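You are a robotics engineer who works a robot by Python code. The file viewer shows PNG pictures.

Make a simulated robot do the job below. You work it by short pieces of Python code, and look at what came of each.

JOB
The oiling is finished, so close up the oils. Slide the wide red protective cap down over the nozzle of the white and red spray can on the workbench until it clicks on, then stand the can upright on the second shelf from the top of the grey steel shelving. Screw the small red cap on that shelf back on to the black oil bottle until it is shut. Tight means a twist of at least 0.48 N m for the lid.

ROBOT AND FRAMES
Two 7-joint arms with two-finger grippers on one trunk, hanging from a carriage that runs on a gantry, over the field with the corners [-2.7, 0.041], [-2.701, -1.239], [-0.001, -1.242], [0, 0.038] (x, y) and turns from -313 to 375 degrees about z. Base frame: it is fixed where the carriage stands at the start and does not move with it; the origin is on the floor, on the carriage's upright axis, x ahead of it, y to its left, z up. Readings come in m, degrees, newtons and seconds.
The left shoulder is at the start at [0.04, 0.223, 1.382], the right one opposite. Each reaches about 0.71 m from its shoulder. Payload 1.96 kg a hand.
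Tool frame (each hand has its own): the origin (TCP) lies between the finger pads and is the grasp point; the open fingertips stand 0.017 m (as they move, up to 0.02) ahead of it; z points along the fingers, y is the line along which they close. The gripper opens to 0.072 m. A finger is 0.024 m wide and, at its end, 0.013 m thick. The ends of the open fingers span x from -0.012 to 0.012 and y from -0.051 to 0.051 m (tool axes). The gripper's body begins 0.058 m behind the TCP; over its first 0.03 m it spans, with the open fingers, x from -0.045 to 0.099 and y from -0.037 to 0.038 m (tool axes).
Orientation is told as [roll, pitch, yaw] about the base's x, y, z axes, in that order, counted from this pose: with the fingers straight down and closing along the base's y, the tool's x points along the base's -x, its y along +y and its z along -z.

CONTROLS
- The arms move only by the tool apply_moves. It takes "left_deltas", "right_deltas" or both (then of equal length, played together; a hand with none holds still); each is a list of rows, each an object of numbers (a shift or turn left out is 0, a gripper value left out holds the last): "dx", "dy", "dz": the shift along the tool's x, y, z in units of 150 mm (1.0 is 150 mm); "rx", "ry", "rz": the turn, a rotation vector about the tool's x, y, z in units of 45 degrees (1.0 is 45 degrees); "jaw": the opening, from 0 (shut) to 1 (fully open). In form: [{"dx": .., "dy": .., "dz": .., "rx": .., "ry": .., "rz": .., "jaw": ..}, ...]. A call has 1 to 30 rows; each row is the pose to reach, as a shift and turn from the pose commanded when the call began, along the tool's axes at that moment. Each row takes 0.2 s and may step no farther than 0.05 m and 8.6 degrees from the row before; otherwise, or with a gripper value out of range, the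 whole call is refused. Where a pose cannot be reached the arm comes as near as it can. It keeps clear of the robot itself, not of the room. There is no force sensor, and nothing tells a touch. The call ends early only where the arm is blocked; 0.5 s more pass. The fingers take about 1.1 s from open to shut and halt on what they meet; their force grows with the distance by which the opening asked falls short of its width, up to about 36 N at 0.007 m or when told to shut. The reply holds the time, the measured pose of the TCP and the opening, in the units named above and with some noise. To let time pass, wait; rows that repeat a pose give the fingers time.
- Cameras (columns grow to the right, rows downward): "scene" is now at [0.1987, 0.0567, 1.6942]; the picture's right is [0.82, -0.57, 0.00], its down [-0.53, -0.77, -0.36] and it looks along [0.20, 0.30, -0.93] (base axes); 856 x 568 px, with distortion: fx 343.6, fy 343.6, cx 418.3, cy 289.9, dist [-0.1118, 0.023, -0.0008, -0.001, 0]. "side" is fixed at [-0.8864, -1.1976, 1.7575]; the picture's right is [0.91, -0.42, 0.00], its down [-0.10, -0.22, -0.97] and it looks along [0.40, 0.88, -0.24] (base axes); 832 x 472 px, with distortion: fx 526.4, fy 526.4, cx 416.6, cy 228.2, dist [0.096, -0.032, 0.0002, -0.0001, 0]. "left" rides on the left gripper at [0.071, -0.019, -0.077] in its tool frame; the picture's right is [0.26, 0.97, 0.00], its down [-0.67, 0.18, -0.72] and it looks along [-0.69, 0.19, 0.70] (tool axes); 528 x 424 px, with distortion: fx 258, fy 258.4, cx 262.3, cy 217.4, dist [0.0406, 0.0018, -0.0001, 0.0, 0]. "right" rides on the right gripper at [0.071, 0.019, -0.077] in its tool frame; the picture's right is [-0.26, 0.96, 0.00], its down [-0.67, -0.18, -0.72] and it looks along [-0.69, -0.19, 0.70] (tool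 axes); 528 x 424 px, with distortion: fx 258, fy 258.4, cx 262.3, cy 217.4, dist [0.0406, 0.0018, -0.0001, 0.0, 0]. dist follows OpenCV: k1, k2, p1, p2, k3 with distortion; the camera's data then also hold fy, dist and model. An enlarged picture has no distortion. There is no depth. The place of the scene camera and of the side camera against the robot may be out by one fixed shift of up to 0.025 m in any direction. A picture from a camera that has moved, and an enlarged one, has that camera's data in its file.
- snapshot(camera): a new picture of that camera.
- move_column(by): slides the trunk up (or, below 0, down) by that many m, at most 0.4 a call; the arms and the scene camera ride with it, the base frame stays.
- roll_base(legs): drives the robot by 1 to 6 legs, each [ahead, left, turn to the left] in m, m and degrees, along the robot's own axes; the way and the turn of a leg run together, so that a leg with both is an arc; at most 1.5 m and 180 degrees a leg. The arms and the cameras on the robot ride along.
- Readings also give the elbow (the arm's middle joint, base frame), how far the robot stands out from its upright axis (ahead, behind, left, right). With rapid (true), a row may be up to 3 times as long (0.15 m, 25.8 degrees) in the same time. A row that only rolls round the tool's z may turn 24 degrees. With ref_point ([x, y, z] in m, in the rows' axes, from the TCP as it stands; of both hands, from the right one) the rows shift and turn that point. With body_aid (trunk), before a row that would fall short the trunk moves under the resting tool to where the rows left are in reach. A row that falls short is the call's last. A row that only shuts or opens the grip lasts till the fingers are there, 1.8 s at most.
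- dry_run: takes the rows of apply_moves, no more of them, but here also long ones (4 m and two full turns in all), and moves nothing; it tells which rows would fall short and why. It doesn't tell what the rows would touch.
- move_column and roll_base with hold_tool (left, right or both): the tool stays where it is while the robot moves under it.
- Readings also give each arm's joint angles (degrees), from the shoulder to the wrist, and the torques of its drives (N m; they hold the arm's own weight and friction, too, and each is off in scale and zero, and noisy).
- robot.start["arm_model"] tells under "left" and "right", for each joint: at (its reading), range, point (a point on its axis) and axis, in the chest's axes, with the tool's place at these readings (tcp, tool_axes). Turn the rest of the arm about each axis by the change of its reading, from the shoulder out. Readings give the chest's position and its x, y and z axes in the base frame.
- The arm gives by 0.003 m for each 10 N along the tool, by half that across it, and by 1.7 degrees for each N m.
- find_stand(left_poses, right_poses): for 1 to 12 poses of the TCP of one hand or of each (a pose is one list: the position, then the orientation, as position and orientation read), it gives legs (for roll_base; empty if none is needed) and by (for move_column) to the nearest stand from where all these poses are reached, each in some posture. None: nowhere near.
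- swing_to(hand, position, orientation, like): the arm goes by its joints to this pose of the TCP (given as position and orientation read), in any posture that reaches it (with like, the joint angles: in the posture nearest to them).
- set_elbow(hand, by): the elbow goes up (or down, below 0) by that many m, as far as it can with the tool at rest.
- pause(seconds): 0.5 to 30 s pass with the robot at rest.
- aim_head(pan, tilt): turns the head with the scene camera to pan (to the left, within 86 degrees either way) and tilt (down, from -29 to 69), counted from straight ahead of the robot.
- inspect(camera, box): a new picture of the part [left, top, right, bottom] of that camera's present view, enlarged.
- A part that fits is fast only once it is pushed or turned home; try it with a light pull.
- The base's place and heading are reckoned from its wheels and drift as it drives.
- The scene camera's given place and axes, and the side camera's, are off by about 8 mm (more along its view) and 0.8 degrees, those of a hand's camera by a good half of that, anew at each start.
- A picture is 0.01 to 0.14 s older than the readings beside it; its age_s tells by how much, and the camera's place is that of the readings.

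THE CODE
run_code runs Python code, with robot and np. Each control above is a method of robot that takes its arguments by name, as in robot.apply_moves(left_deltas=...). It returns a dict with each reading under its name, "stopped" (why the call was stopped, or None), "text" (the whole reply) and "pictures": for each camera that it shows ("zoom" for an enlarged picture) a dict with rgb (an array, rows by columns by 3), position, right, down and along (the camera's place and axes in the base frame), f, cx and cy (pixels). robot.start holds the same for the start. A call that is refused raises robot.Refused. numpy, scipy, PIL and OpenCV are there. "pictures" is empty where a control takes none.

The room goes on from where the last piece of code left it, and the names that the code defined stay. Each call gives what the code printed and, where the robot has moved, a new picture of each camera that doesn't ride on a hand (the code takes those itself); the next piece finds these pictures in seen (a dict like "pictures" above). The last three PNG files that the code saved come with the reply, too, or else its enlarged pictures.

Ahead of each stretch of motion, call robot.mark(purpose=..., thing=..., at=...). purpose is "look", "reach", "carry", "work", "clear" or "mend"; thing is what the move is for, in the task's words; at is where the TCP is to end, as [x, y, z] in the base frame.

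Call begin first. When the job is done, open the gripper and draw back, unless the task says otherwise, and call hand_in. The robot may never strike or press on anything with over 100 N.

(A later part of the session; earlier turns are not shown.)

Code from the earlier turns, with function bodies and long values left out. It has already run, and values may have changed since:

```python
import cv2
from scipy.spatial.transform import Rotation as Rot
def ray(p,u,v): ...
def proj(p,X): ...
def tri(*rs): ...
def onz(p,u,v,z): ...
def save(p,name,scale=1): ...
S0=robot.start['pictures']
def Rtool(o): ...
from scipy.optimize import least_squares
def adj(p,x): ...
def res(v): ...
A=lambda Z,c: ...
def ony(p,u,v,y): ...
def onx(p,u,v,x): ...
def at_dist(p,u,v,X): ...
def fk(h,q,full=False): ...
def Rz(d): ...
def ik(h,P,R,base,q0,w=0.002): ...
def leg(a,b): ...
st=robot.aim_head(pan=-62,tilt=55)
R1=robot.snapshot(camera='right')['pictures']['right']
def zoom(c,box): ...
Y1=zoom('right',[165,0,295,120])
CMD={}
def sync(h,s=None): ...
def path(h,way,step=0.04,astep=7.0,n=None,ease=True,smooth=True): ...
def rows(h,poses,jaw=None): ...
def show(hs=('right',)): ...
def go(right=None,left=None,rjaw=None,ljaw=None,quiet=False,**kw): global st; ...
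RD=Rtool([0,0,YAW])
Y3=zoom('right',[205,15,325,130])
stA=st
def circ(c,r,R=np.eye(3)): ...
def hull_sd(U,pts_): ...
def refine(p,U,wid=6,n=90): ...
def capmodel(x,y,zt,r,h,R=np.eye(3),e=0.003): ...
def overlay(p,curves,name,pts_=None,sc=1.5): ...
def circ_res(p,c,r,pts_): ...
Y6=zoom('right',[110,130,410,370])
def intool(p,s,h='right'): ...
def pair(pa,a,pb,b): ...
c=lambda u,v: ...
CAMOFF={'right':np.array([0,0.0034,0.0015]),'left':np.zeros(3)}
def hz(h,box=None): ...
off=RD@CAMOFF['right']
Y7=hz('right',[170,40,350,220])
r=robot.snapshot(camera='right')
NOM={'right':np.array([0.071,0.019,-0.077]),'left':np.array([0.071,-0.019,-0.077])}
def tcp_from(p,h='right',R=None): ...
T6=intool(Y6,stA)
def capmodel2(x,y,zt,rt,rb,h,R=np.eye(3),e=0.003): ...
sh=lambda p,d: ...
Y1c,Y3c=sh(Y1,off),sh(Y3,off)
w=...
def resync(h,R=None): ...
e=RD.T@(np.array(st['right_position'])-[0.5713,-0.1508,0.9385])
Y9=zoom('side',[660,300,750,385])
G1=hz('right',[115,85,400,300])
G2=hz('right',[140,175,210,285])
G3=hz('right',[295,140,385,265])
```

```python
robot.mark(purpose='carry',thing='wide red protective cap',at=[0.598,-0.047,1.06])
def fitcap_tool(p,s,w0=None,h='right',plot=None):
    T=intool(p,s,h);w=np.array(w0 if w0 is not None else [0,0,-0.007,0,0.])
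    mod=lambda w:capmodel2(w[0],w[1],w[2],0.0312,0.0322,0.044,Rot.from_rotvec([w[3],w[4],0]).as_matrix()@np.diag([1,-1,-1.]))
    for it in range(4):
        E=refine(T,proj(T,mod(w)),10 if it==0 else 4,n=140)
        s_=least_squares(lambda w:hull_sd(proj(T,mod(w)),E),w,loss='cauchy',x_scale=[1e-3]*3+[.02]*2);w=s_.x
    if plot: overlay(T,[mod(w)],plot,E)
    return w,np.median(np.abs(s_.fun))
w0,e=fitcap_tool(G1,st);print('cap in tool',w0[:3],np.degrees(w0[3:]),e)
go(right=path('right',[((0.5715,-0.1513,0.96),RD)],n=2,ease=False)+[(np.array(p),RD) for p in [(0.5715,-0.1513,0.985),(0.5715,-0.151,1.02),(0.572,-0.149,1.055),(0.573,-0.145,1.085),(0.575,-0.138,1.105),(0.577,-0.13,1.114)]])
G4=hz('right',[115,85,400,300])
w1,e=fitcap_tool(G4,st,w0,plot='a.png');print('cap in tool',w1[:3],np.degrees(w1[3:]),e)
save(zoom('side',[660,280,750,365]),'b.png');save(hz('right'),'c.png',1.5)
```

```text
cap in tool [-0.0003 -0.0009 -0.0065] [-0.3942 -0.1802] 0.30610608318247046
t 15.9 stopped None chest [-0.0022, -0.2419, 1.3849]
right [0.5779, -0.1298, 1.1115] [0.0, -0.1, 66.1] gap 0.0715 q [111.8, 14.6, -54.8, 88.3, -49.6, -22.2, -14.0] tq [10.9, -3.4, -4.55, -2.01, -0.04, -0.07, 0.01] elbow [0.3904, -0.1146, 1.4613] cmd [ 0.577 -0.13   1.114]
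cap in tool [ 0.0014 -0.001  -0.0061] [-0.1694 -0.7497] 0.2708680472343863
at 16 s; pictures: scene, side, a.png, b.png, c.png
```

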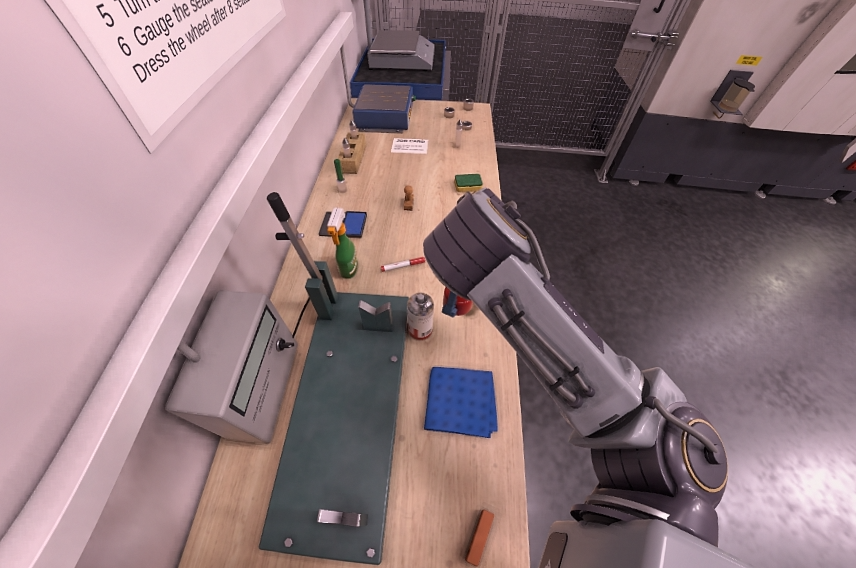

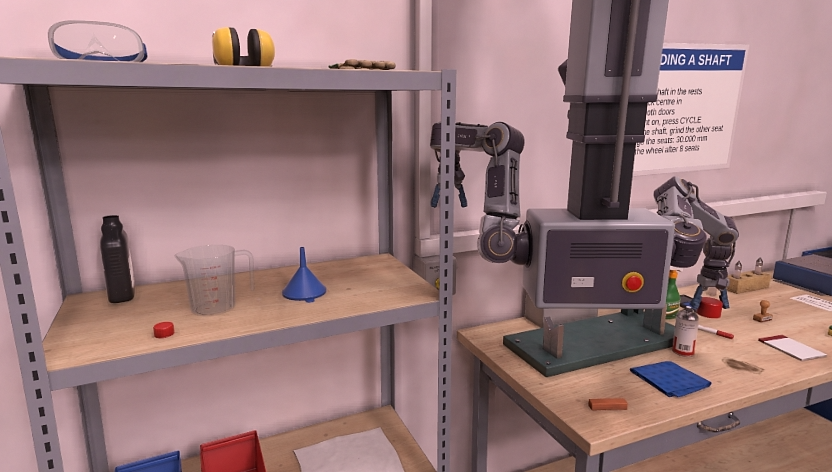

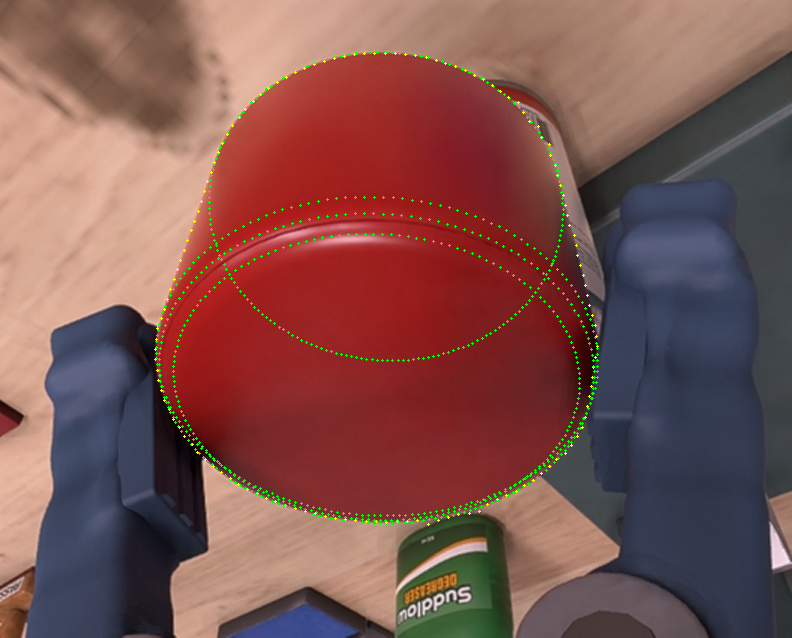

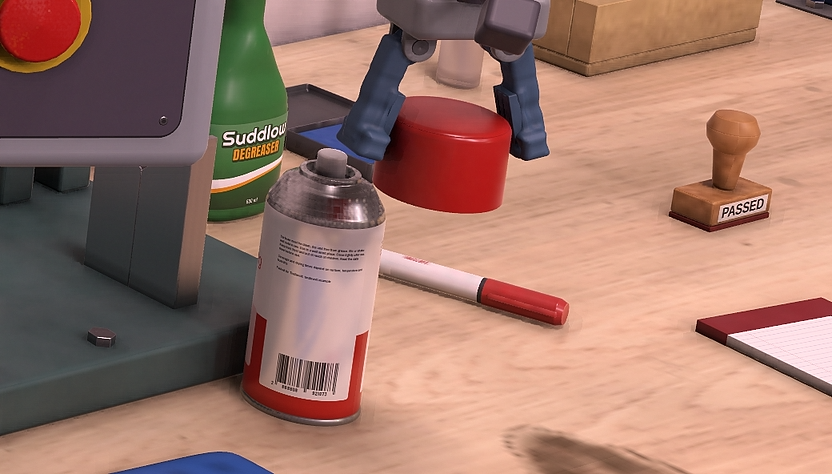

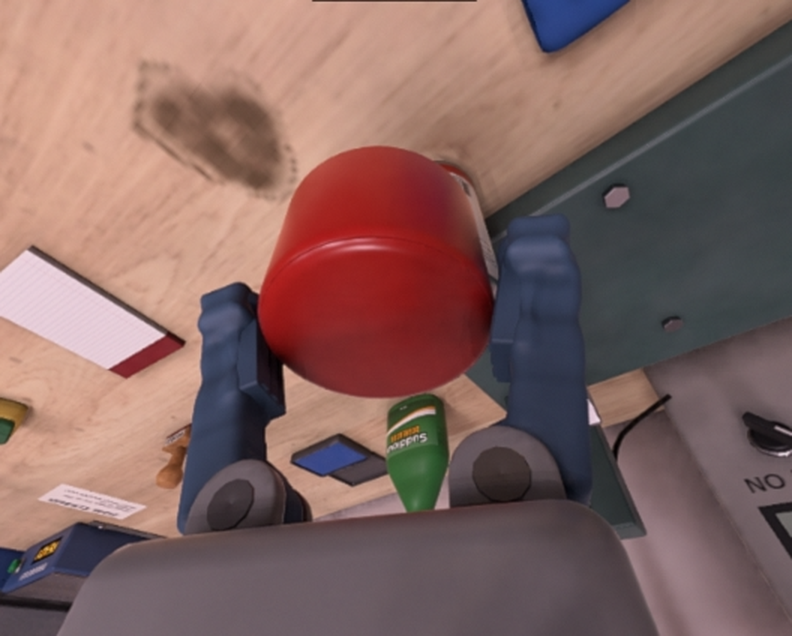

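```python
def camR(p): return np.stack([p['right'],p['down'],p['along']],1)
ref=intool(Y3,stA);CT={'right':(np.array([0.0706,0.0200,-0.0772]),camR(intool(R1,dict(right_position=[0.4532,-0.0975,1.4715],right_orientation=[0.07,0.0,66.3]))))}
print(CT,camR(ref))
def toolpose(p,h='right',corrected=True):
    R=camR(p)@CT[h][1].T;U,_,Vt=np.linalg.svd(R);R=U@Vt
    return np.array(p['position'])-R@(CT[h][0]+(CAMOFF[h] if corrected else 0)),R
def eul(R): return Rot.from_matrix(R@np.diag([-1,1,-1.])).as_euler('xyz',degrees=True)
def pst(p,h='right'):
    P,R=toolpose(p,h);return {h+'_position':P,h+'_orientation':eul(R)}
print(pst(G1),pst(G4))
for g in (G1,G4):
    w,e=fitcap_tool(g,pst(g),w0);print(w[:3],np.degrees(w[3:]),e)
capT=w.copy()
Pnow,Rnow=toolpose(G4)
canxy=np.array([0.598,-0.0475])
tgt=np.r_[canxy,1.108]-RD@np.r_[capT[:2],0];print(Pnow,tgt)
CMD['right']=(Pnow,RD)
go(right=path('right',[(tgt,RD)],step=0.03))
G5=hz('right',[170,40,340,170]);print(pst(G5));save(G5,'a.png',1.5)
Y10=zoom('side',[660,275,730,355]);save(Y10,'b.png');save(zoom('scene',[375,260,490,355]),'c.png')
```

```text
{'right': (array([ 0.0706,  0.02  , -0.0772]), array([[-0.2629, -0.6749, -0.6894],
       [ 0.9647, -0.1829, -0.189 ],
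       [ 0.0015, -0.7148,  0.6993]]))} [[-0.2631 -0.6757 -0.6886]
 [ 0.9648 -0.182  -0.1899]
 [ 0.003  -0.7143  0.6998]]
{'right_position': array([ 0.5711, -0.152 ,  0.9389]), 'right_orientation': array([ 0.1265, -0.1187, 66.2283])} {'right_position': array([ 0.5772, -0.1318,  1.112 ]), 'right_orientation': array([ 0.0801, -0.0485, 66.2565])}
[-0.0012 -0.001  -0.0056] [-0.3046 -0.1315] 0.3180658998701915
[-0.0006 -0.0008 -0.0056] [ 0.0252 -0.9085] 0.4734135338825425
[ 0.5772 -0.1318  1.112 ] [ 0.597  -0.0478  1.108 ]
t 17.5 stopped None chest [-0.0022, -0.2418, 1.3849]
right [0.5954, -0.0461, 1.1083] [0.0, -0.1, 66.1] gap 0.0715 q [107.7, 17.8, -43.4, 65.6, -45.9, -35.2, -0.4] tq [11.99, -2.12, -3.03, -3.71, -0.02, -0.1, 0.04] elbow [0.4017, -0.1188, 1.4379] cmd [ 0.597  -0.0478  1.108 ]
{'right_position': array([ 0.5955, -0.0469,  1.1091]), 'right_orientation': array([ 0.1765, -0.0699, 66.1158])}
at 18 s; pictures: scene, side, a.png, b.png, c.png
```

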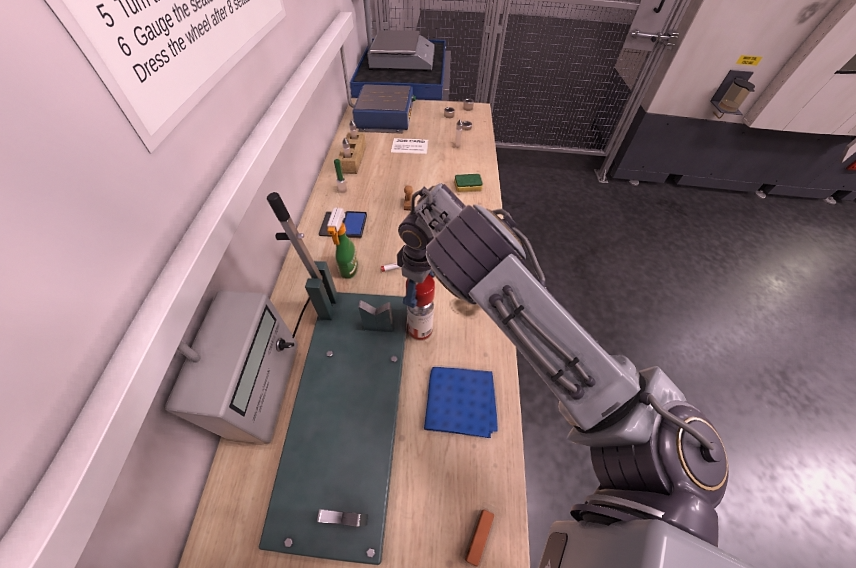

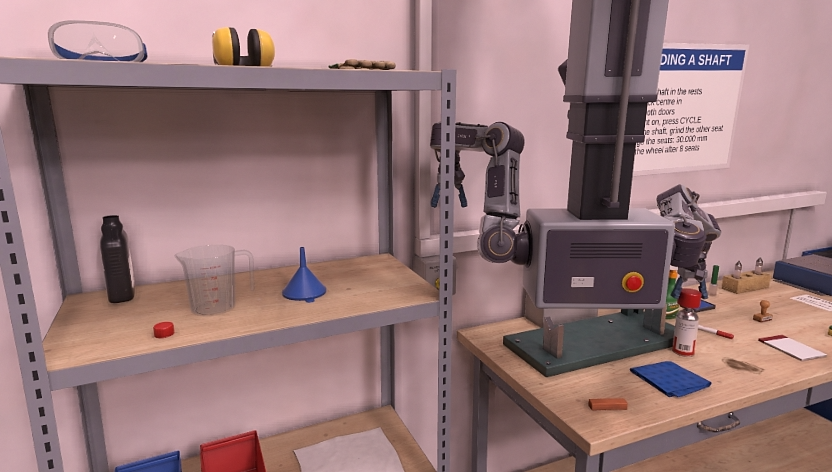

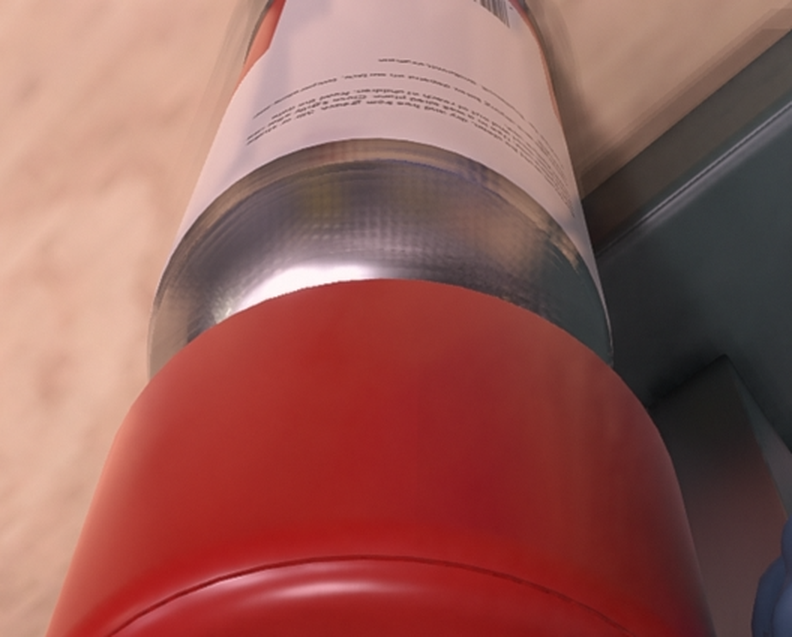

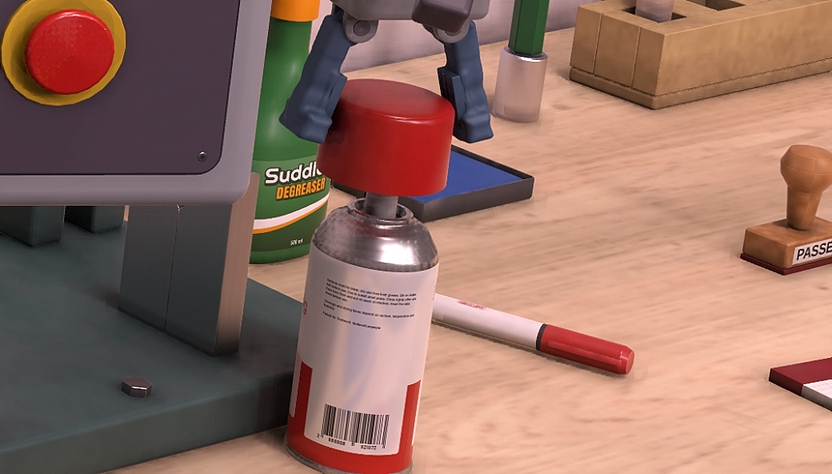

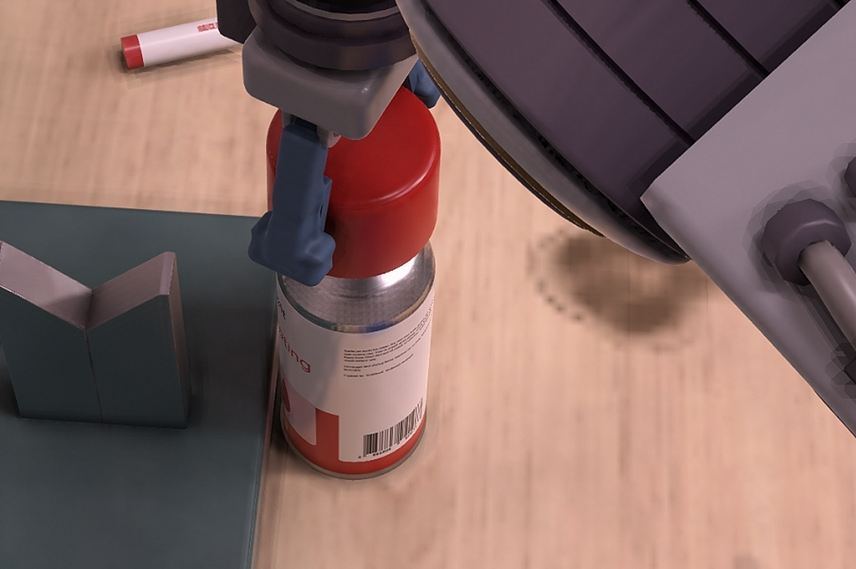

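```python
Y11=zoom('scene',[375,260,490,355])
from scipy.ndimage import map_coordinates,gaussian_filter1d
def edge(p,u,v,d=(1,0),wid=5,avg=3):
    d=np.array(d,float);d/=np.linalg.norm(d);t=np.array([-d[1],d[0]]);s_=np.arange(-wid,wid+.01,.2);im=p['rgb'].astype(float);V=0
    for a in range(-avg,avg+1):
        Q=np.array([u,v])+s_[:,None]*d+a*t*0.5
        V=V+np.stack([map_coordinates(im[...,k],[Q[:,1],Q[:,0]],order=1) for k in range(3)],1)
    g=np.linalg.norm(gaussian_filter1d(V,4,axis=0,order=1),axis=1);return np.array([u,v])+s_[g.argmax()]*d
def az(p,u,v):
    o,d=ray(p,u,v);return np.arctan2(d[1],d[0])
def lat(p,L,Rr,X):
    D=np.linalg.norm((np.array(X)-p['position'])[:2]);a=np.mean([az(p,*edge(p,*q)) for q in L]);b=np.mean([az(p,*edge(p,*q)) for q in Rr]);return (a+b)/2,D*abs(np.sin((a-b)/2)),D
X=[.598,-.0475,1.04];Aa=[];bb=[]
for p,canL,canR,cL,cR in [(A(Y10,1),[(308,255),(305,280)],[(438,270),(436,285)],[(318,155),(317,163)],[(450,150),(448,170)]),(Y11,[(277,290),(278,320)],[(436,280),(434,310)],[(267,150),(267,170)],[(440,160),(438,190)])]:
    a=lat(p,canL,canR,X);b=lat(p,cL,cR,X);print(a,b,'offset to left',(b[0]-a[0])*a[2]);Aa.append([-np.sin(a[0]),np.cos(a[0])]);bb.append((b[0]-a[0])*a[2])
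print('cap-can',np.linalg.solve(Aa,bb))
c15=lambda L:[c(*q) for q in L]
shp=c15([(152,320),(175,253),(225,195),(290,152),(375,138),(450,150),(520,187),(575,243),(604,310)]);cbp=c15([(150,378),(215,322),(300,289),(385,278),(470,289),(550,324),(612,368)])
for zsh in(1.022,1.025,1.028):
    s=least_squares(lambda v:circ_res(G5,(v[0],v[1],zsh),v[2],shp),[.598,-.047,.0325],x_scale=1e-3);print('can',zsh,s.x,s.fun.round(1))
for r_ in (0.0322,0.0328):
    s=least_squares(lambda v:circ_res(G5,v,r_,cbp),[.598,-.047,1.07],x_scale=1e-3);print('cap bottom',r_,s.x,s.fun.round(1))
P5,R5=toolpose(G5);print('cap by tool',P5+R5@(capT[:3]+[0,0,0.044]))
```

```text
(np.float64(0.654526139625169), np.float64(0.03258412030854048), np.float64(1.8770191928500177)) (np.float64(0.655516446362332), np.float64(0.0326868539176968), np.float64(1.8770191928500177)) offset to left 0.0018588247524635127
(np.float64(0.06499755010984536), np.float64(0.031809671968752125), np.float64(0.44623395209239736)) (np.float64(0.06801381109272707), np.float64(0.03268785527604594), np.float64(0.44623395209239736)) offset to left 0.0013459580589334059
cap-can [-0.0014  0.0013]
can 1.022 [ 0.5997 -0.0459  0.0321] [ 0.2  0.4 -1.4  0.9 -0.1 -0.  -0.2  0.7 -0.5]
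can 1.025 [ 0.5987 -0.0469  0.0316] [ 0.2  0.4 -1.4  0.9 -0.1 -0.  -0.2  0.7 -0.5]
can 1.028 [ 0.5977 -0.048   0.031 ] [ 0.2  0.4 -1.4  0.9 -0.1 -0.  -0.2  0.7 -0.5]
cap bottom 0.0322 [ 0.5964 -0.0464  1.0719] [-0.4  0.7 -0.5  0.2  0.4 -1.   0.6]
cap bottom 0.0328 [ 0.5973 -0.0453  1.0698] [-0.4  0.7 -0.5  0.2  0.4 -1.   0.6]
cap by tool [ 0.5964 -0.0465  1.0707]
at 18 s; pictures: 057_zoom.png
```

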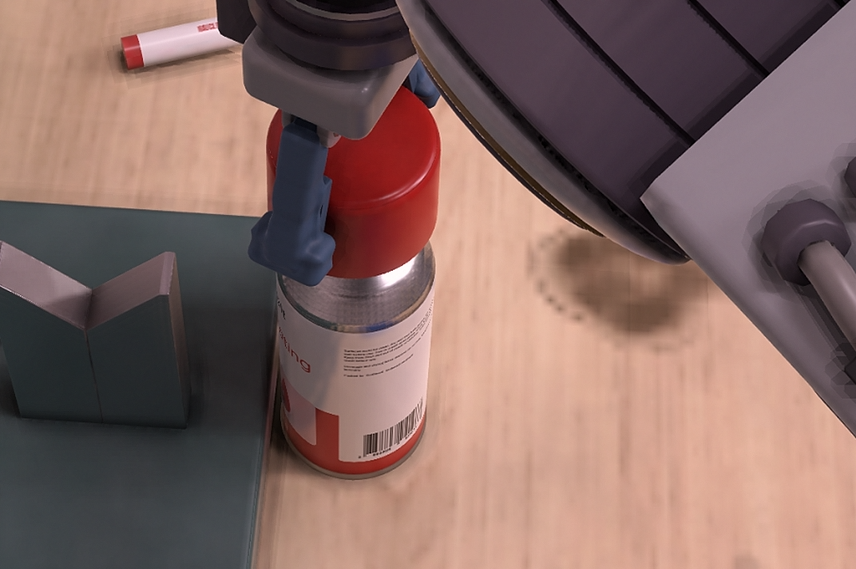

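```python
robot.mark(purpose='work',thing='wide red protective cap on to the spray can',at=[0.597,-0.048,1.06])
CMD['right']=(P5,RD)
tg=P5+[0.0018,-0.0009,0]
go(right=[(np.r_[tg[:2],z],RD) for z in (1.102,1.09,1.08,1.074,1.072)])
def meas_align(zc):
    global G5,Y10,Y11
    G5=hz('right',[170,40,340,170]);Y10=zoom('side',[660,275,730,355]);Y11=zoom('scene',[375,260,490,355])
    save(G5,'a.png',1.5);save(Y10,'b.png');save(Y11,'c.png');print(pst(G5))
meas_align(0)
```

```text
t 18.9 stopped None chest [-0.0022, -0.2418, 1.3849]
right [0.5979, -0.0472, 1.0705] [0.1, -0.1, 66.2] gap 0.0715 q [101.3, 20.3, -39.8, 60.6, -43.6, -33.4, -0.3] tq [12.17, -1.45, -3.04, -3.54, 0.07, 0.01, -0.01] elbow [0.41, -0.1176, 1.4098] cmd [ 0.5973 -0.0478  1.072 ]
{'right_position': array([ 0.5983, -0.0475,  1.0716]), 'right_orientation': array([ 0.0213, -0.0997, 66.2058])}
at 19 s; pictures: scene, side, a.png, b.png, c.png
```

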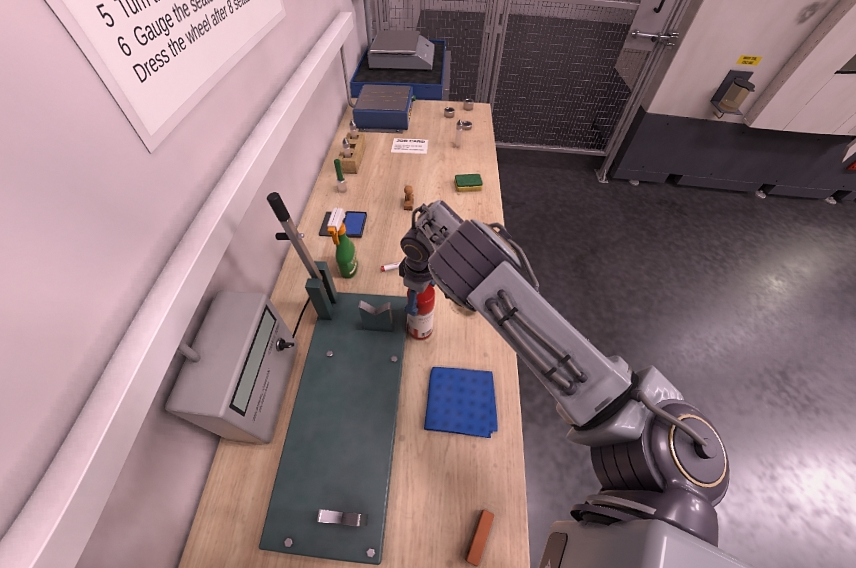

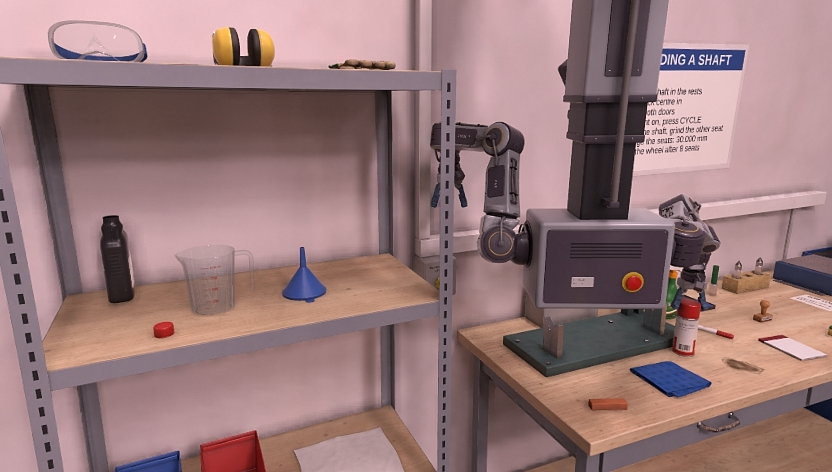

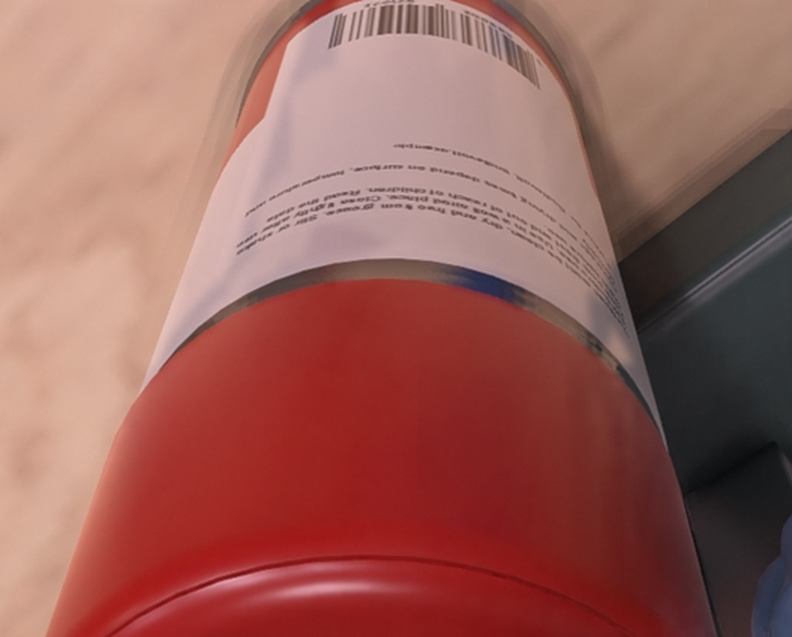

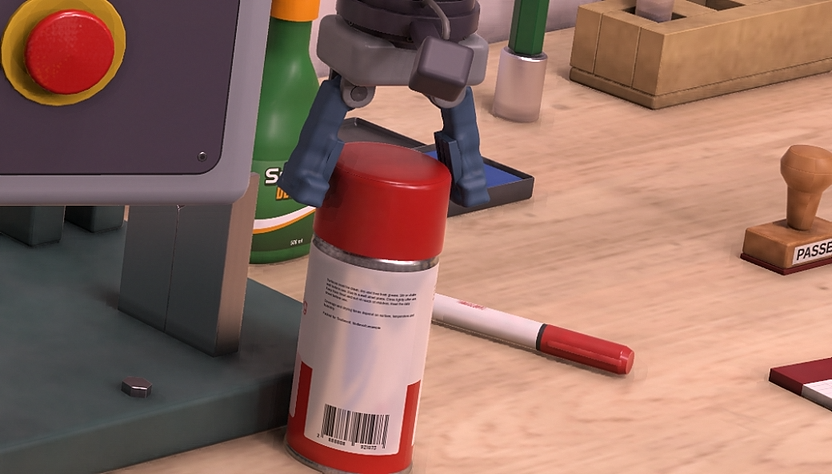

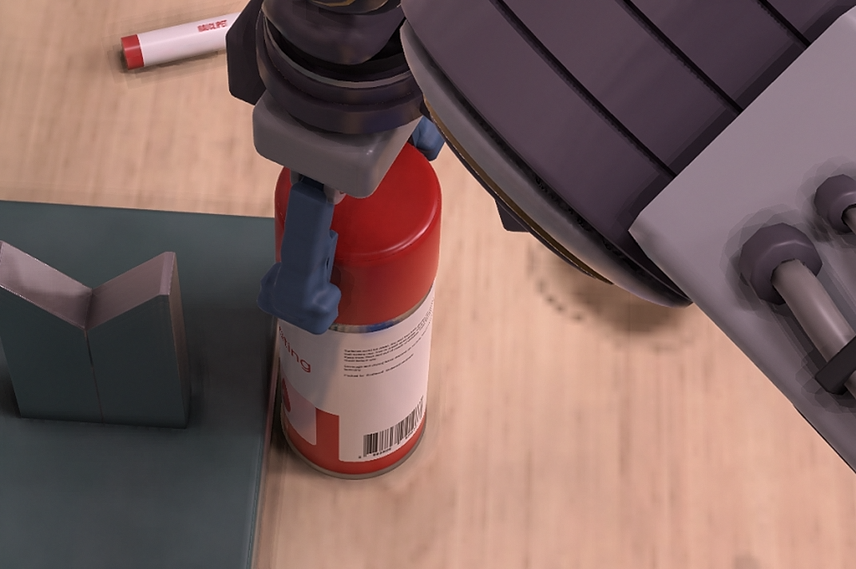

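```python
def wrench(h,s,s0,full=False):
    q=s[h+'_joint angles'];p,R,J,Ax=fk(h,q,True);B=np.array(s['chest axes']).T
    Jv=np.cross(Ax,p-J);d=np.array(s[h+'_joint torques'])-np.array(s0[h+'_joint torques'])
    W=np.array([1/.4,1/.4,1/.25,1/.25,1/.06,1/.06,1/.04])
    if full:
        x=np.linalg.lstsq(np.c_[Jv,Ax]*W[:,None],d*W,rcond=None)[0];return B@x[:3],B@x[3:]
    return B@np.linalg.lstsq(Jv*W[:,None],d*W,rcond=None)[0]
stB=st
Pc=CMD['right'][0]+[-0.0005,0.0003,0]
go(right=[(np.r_[Pc[:2],z],RD) for z in (1.069,1.066,1.063,1.060,1.057,1.055,1.055)])
print('force by hand',wrench('right',st,stB))
meas_align(0)
```

```text
t 20.4 stopped None chest [-0.0015, -0.2411, 1.3847]
right [0.6005, -0.0454, 1.0689] [0.3, -0.2, 66.4] gap 0.0715 q [100.5, 20.9, -39.0, 59.5, -43.6, -33.6, -0.3] tq [0.59, -0.04, -0.63, 0.59, 1.49, 1.14, -0.04] elbow [0.4145, -0.1231, 1.4069] cmd [ 0.5968 -0.0475  1.055 ]
force by hand [  8.369    3.4954 -37.6242]
{'right_position': array([ 0.6001, -0.0472,  1.0698]), 'right_orientation': array([ 0.2693, -0.2523, 66.2806])}
at 20 s; pictures: scene, side, a.png, b.png, c.png
```

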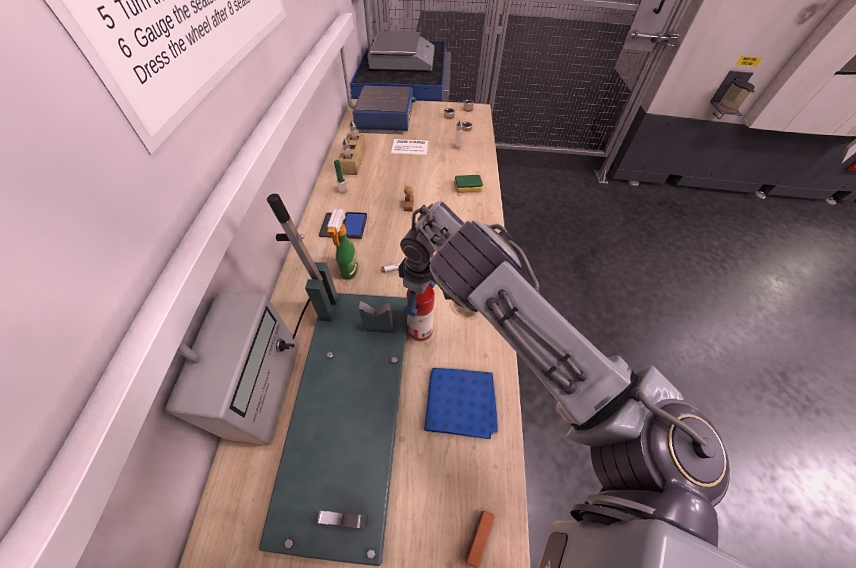

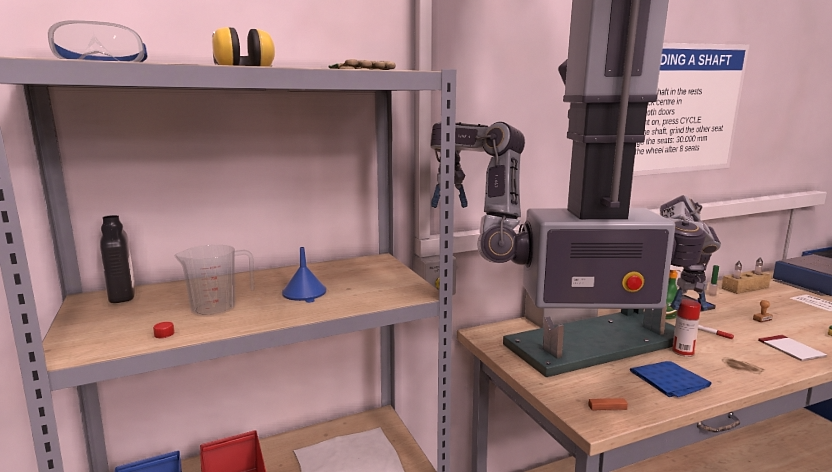

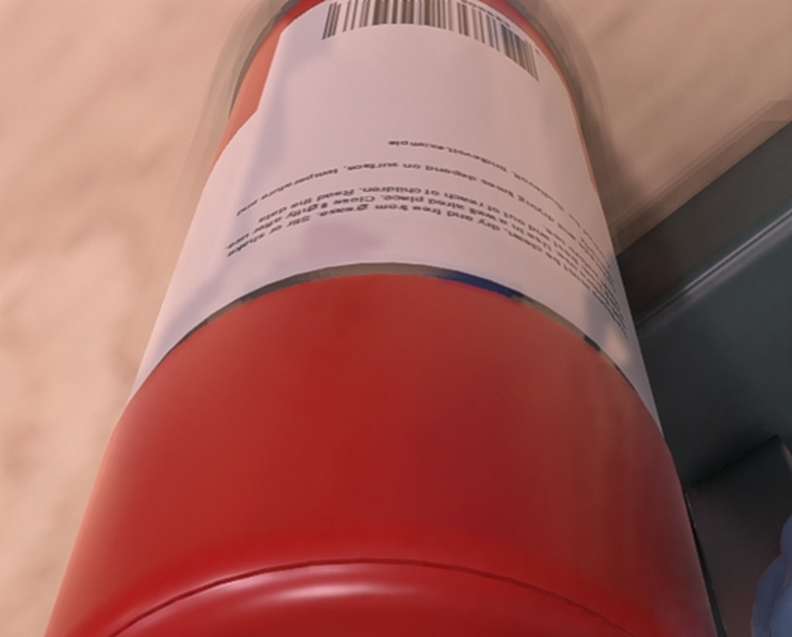

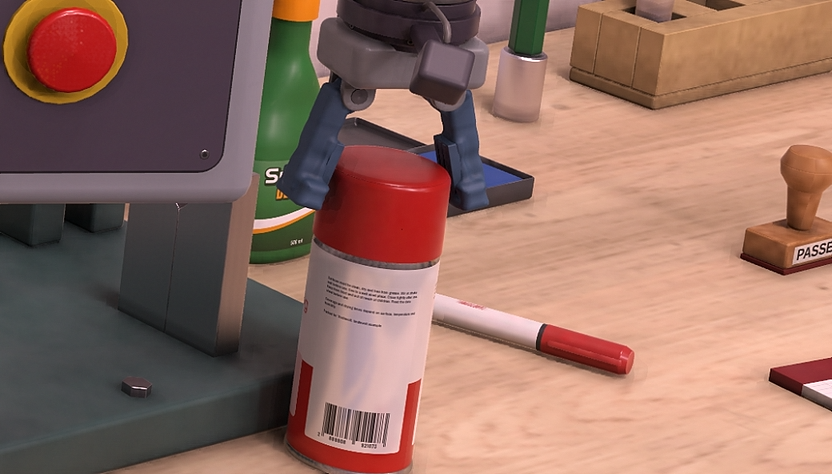

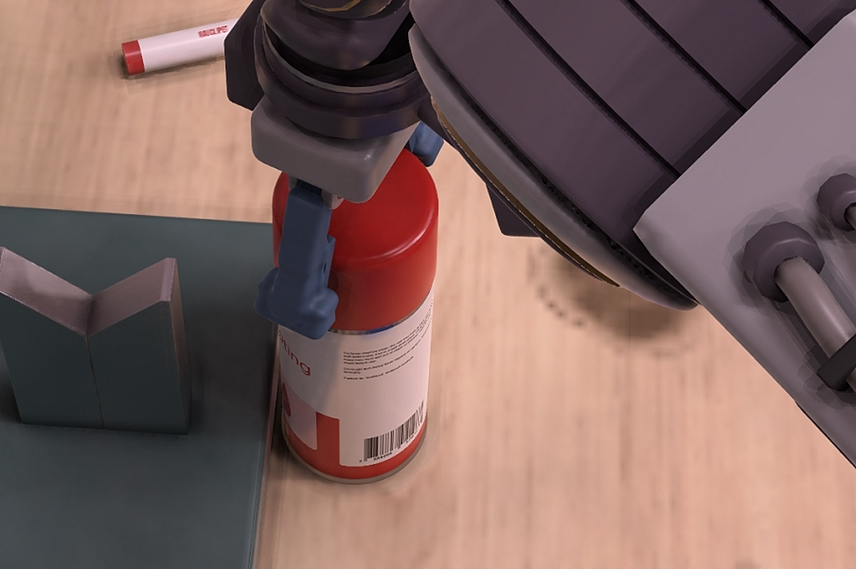

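```python
stP=st;Y10p=Y10;G5p=G5
robot.mark(purpose='work',thing='light pull on the wide red protective cap',at=[0.598,-0.048,1.08])
go(right=[(np.r_[Pc[0]+0.0003,Pc[1]-0.0005,z],RD) for z in (1.062,1.069,1.073,1.077,1.081)])
print('force by hand',wrench('right',st,stB))
meas_align(0)
Y12=zoom('side',[660,290,730,370]);save(Y12,'c.png')
```

```text
t 22.2 stopped None chest [-0.0023, -0.2411, 1.3836]
right [0.5975, -0.0487, 1.079] [0.0, -0.1, 66.1] gap 0.0669 q [102.9, 19.8, -40.6, 62.2, -43.7, -33.6, -0.7] tq [13.66, -2.53, -3.22, -3.85, -0.03, -0.01, -0.01] elbow [0.4105, -0.1241, 1.4171] cmd [ 0.5971 -0.048   1.081 ]
force by hand [-0.5813  0.158   3.7032]
{'right_position': array([ 0.5988, -0.0506,  1.0795]), 'right_orientation': array([-0.0151, -0.005 , 66.1092])}
at 22 s; pictures: scene, side, a.png, b.png, c.png
```

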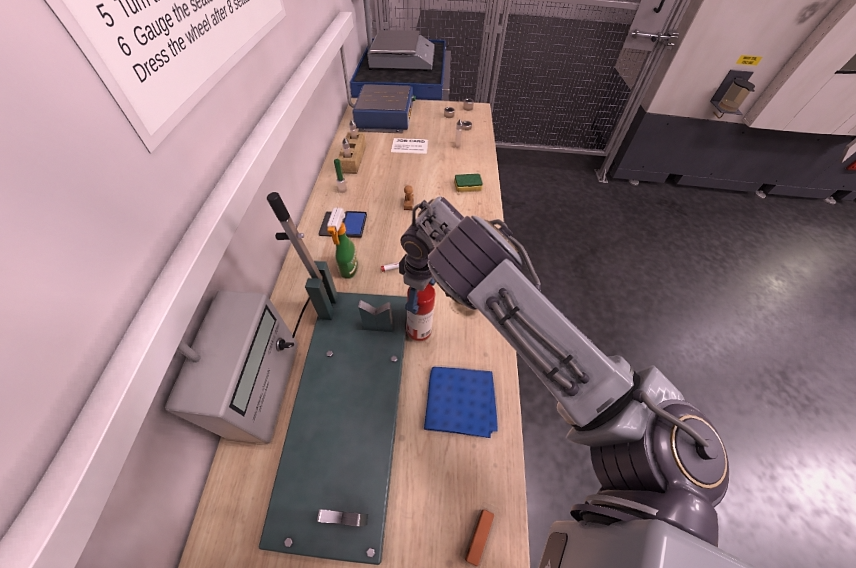

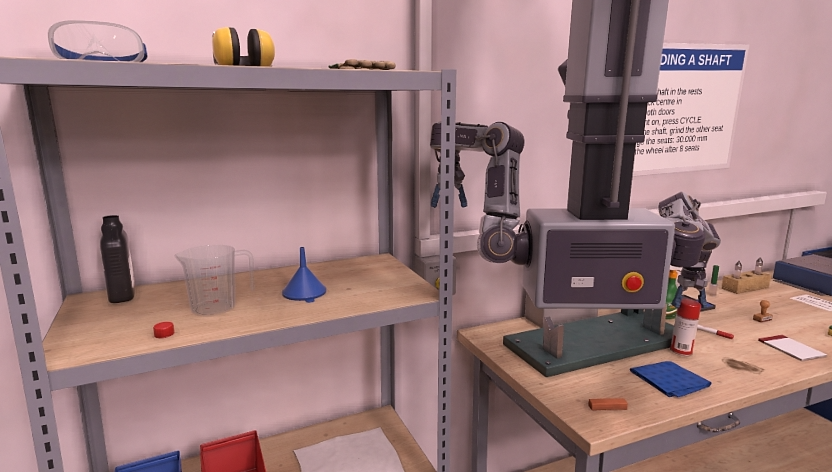

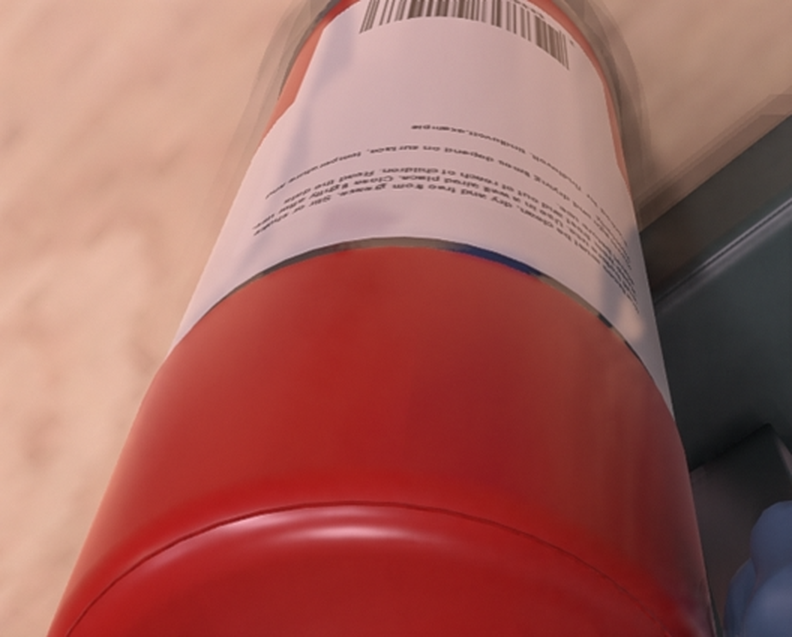

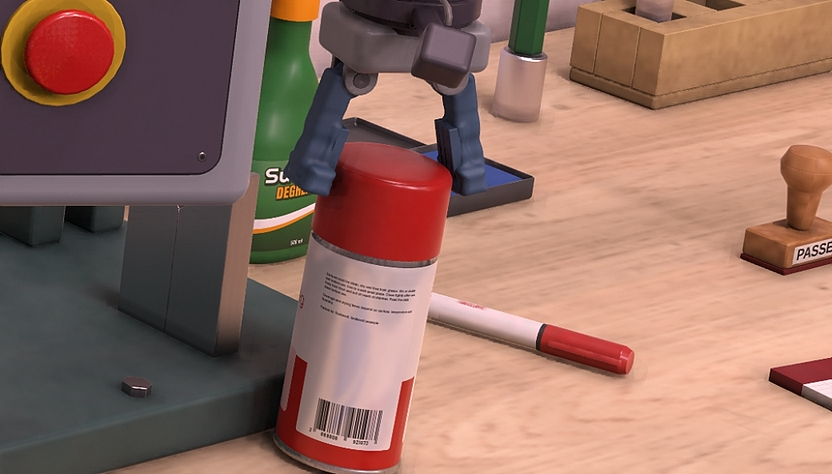

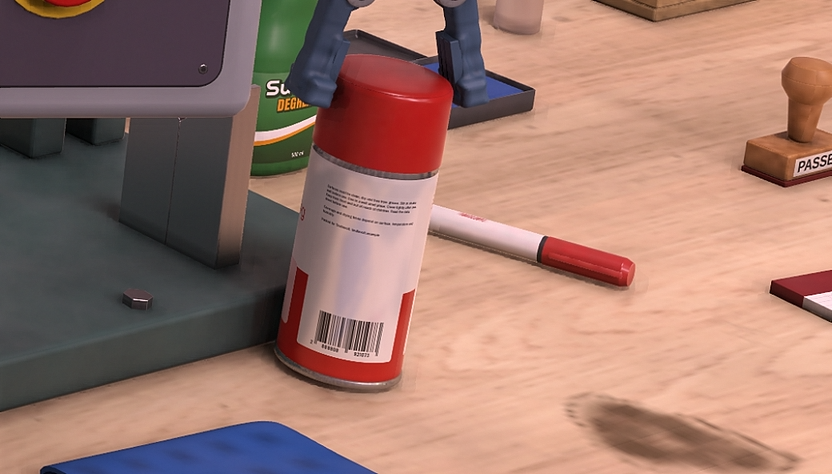

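```python
G6=hz('right',[115,20,400,300]);save(G6,'a.png',1.6)
Y13=zoom('side',[665,295,715,362])
def crop(p,box,sc): 
    a=p['rgb'][box[1]:box[3],box[0]:box[2]];return cv2.resize(a,None,fx=sc,fy=sc,interpolation=cv2.INTER_CUBIC)
save(np.hstack([crop(Y10p,(290,200,460,300),3),crop(Y10,(290,200,460,300),3)]),'b.png')
w,e=fitcap_tool(G6,pst(G6),[0,0,0.001,0.03,0]);print(w[:3],np.degrees(w[3:]),e)
save(Y13,'c.png')
```

```text
[-0.0008 -0.0012  0.002 ] [-2.985  -0.1121] 0.484574581455945
at 22 s; pictures: a.png, b.png, c.png
```

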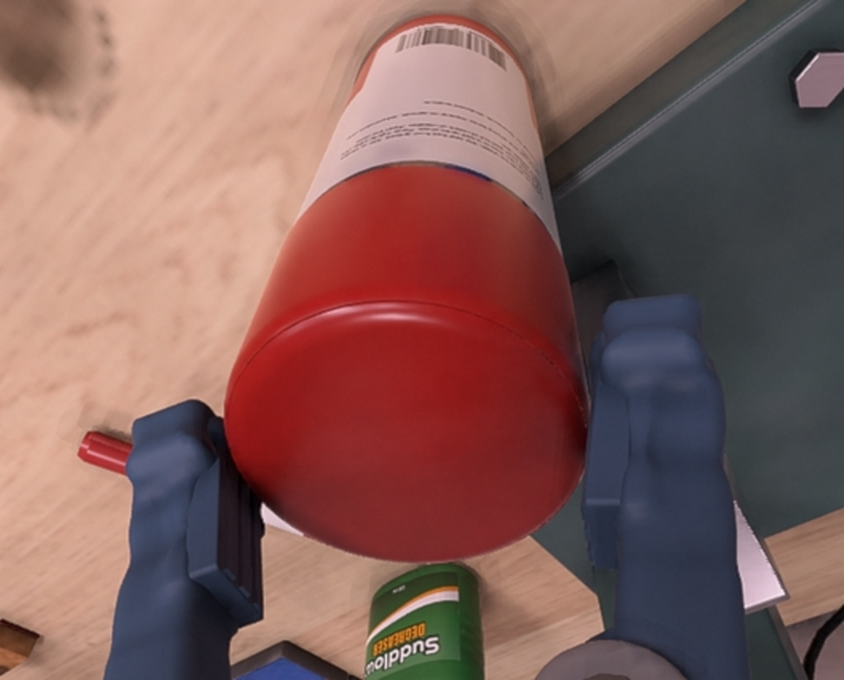

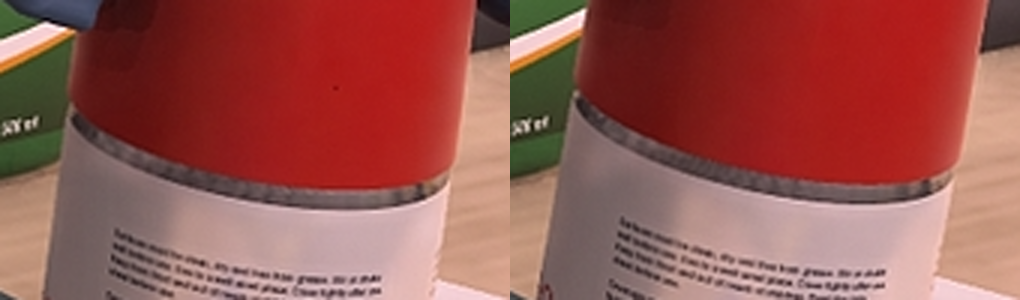

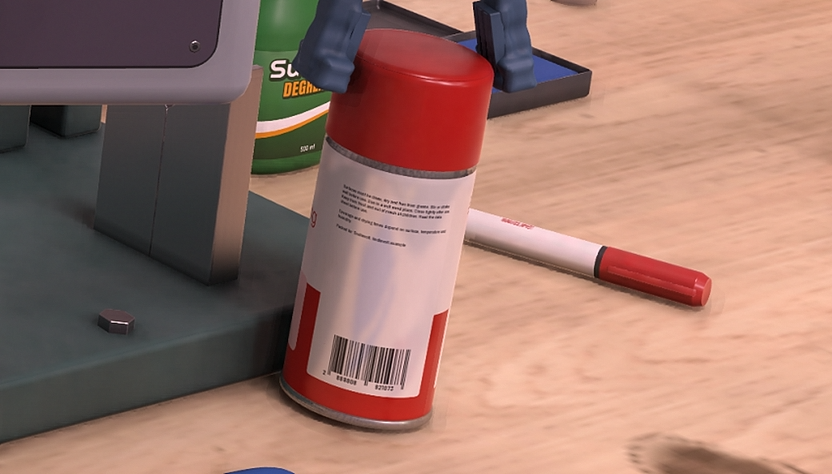

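```python
def Rside(azm,pitch):
    "tool pitched forward from straight down by pitch (90 = level), heading azm; camera below"
    return Rz(azm)@Rot.from_euler('y',-pitch,degrees=True).as_matrix()@np.diag([-1,1,-1.])
print(Rside(0,90))
canxy=np.array([0.591,-0.046])
def arcpt(rr,z,azm,p): 
    return (np.r_[canxy-rr*np.array([np.cos(np.radians(azm)),np.sin(np.radians(azm))]),z],Rside(azm,p))
for AZ in (40,52,66):
    way=[arcpt(0.0,1.10,66,0),arcpt(0.04,1.105,(66*3+AZ)/4,18),arcpt(0.08,1.07,(66+AZ)/2,45),arcpt(0.085,1.03,AZ,68),arcpt(0.07,1.018,AZ,78),arcpt(0.012,1.004,AZ,78)]
    q=st['right_joint angles'];base=(*st['chest position'][:2],66.3,st['chest position'][2])
    for P,R in way:
        q,e,ea,J=ik('right',P,R,base,q);print(AZ,P,q.round(0),round(e,4),round(ea,1),J[3].round(2))
    print(robot.dry_run(right_deltas=rows('right',path('right',way)))['text'])
```

```text
[[-0.  0.  1.]
 [ 0.  1.  0.]
 [-1.  0. -0.]]
40 [ 0.591 -0.046  1.1  ] [107.  17. -43.  67. -45. -34.  -1.] 0.0 0.0 [ 0.4  -0.11  1.44]
40 [ 0.5707 -0.0805  1.105 ] [116.  13. -48.  98. -43.  -2. -12.] 0.0 0.0 [ 0.38 -0.11  1.47]
40 [ 0.5429 -0.1099  1.07  ] [108.  27. -40. 113. -57.  43. -38.] 0.0 0.0 [ 0.43 -0.15  1.43]
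40 [ 0.5259 -0.1006  1.03  ] [ 83.  20. -25. 105. -59.  87. -30.] 0.0 0.0 [ 0.41 -0.12  1.33]
40 [ 0.5374 -0.091   1.018 ] [ 75.  22. -20.  93. -56.  95. -29.] 0.0 0.0 [ 0.4  -0.13  1.3 ]
40 [ 0.5818 -0.0537  1.004 ] [ 75.  33.  -4.  79. -41.  78. -30.] 0.0 0.0 [ 0.43 -0.17  1.3 ]
every row is in reach
52 [ 0.591 -0.046  1.1  ] [107.  17. -43.  67. -45. -34.  -1.] 0.0 0.0 [ 0.4  -0.11  1.44]
52 [ 0.5725 -0.0815  1.105 ] [115.  14. -48.  97. -45.  -2. -15.] 0.0 0.0 [ 0.39 -0.12  1.47]
52 [ 0.5498 -0.1146  1.07  ] [108.  32. -41. 110. -61.  36. -47.] 0.0 0.0 [ 0.44 -0.17  1.43]
52 [ 0.5387 -0.113   1.03  ] [ 74.  56.   2.  95. -84.  47. -87.] 0.0 0.0 [ 0.47 -0.26  1.32]
52 [ 0.5479 -0.1012  1.018 ] [ 47.  60.  38.  80. -84.  38. -94.] 0.0 0.0 [ 0.45 -0.3   1.27]
52 [ 0.5836 -0.0555  1.004 ] [ 48.  56.  43.  67. -68.  37. -80.] 0.0 0.0 [ 0.45 -0.28  1.26]
every row is in reach
66 [ 0.591 -0.046  1.1  ] [107.  17. -43.  67. -45. -34.  -1.] 0.0 0.0 [ 0.4  -0.11  1.44]
66 [ 0.5747 -0.0825  1.105 ] [115.  15. -49.  95. -47.  -3. -19.] 0.0 0.0 [ 0.39 -0.12  1.47]
66 [ 0.5585 -0.1191  1.07  ] [108.  37. -42. 104. -65.  28. -53.] 0.0 0.0 [ 0.45 -0.18  1.42]
66 [ 0.5564 -0.1237  1.03  ] [ 73.  58.  -5.  83. -84.  32. -78.] 0.0 0.0 [ 0.47 -0.27  1.32]
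66 [ 0.5625 -0.1099  1.018 ] [ 48.  60.  28.  67. -84.  26. -80.] 0.0 0.0 [ 0.45 -0.3   1.27]
66 [ 0.5861 -0.057   1.004 ] [ 48.  54.  34.  54. -72.  26. -69.] 0.0 0.0 [ 0.45 -0.28  1.26]
every row is in reach
at 22 s; pictures: scene, side
```

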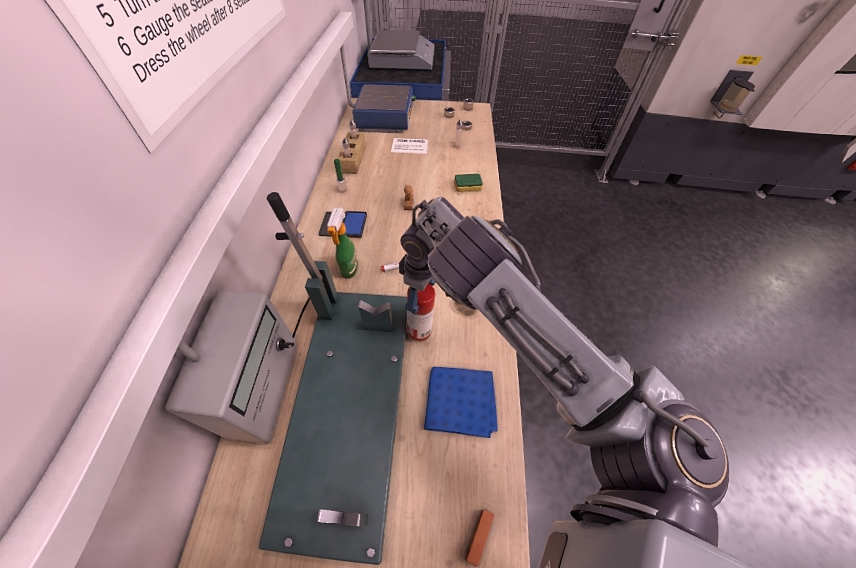

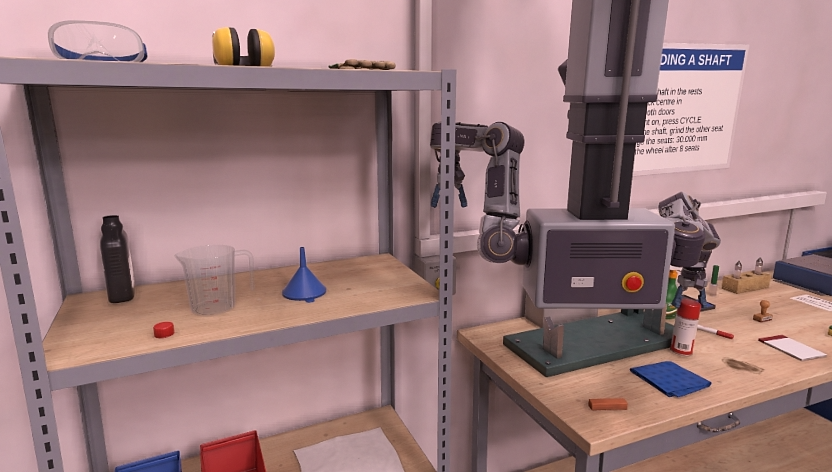

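```python
robot.mark(purpose='clear',thing='wide red protective cap',at=[0.592,-0.046,1.10])
P0=CMD['right'][0].copy()
p1=P0+[-0.001,0.001,-0.004]
ps=[(P0+[-0.0005,0.0005,-0.002],RD),(p1,RD),(p1,RD),(p1+[-0.003,0.0015,0.002],RD),(p1+[-0.005,0.0025,0.007],RD),(p1+[-0.005,0.0025,0.017],RD),(p1+[-0.006,0.0,0.028],RD)]
go(right=ps,rjaw=[0,0,1,1,1,1,1])
save(zoom('side',[660,280,740,365]),'a.png')
H1=hz('right',[150,0,370,230]);save(H1,'b.png',1.5)
```

```text
t 24.4 stopped None chest [-0.0021, -0.241, 1.3836]
right [0.591, -0.0458, 1.1038] [0.0, -0.1, 66.1] gap 0.0721 q [107.7, 17.0, -43.1, 67.6, -44.8, -33.8, -1.4] tq [12.9, -2.74, -3.4, -3.32, -0.1, -0.09, 0.0] elbow [0.3977, -0.1148, 1.4387] cmd [ 0.5901 -0.047   1.105 ]
at 24 s; pictures: scene, side, a.png, b.png
```

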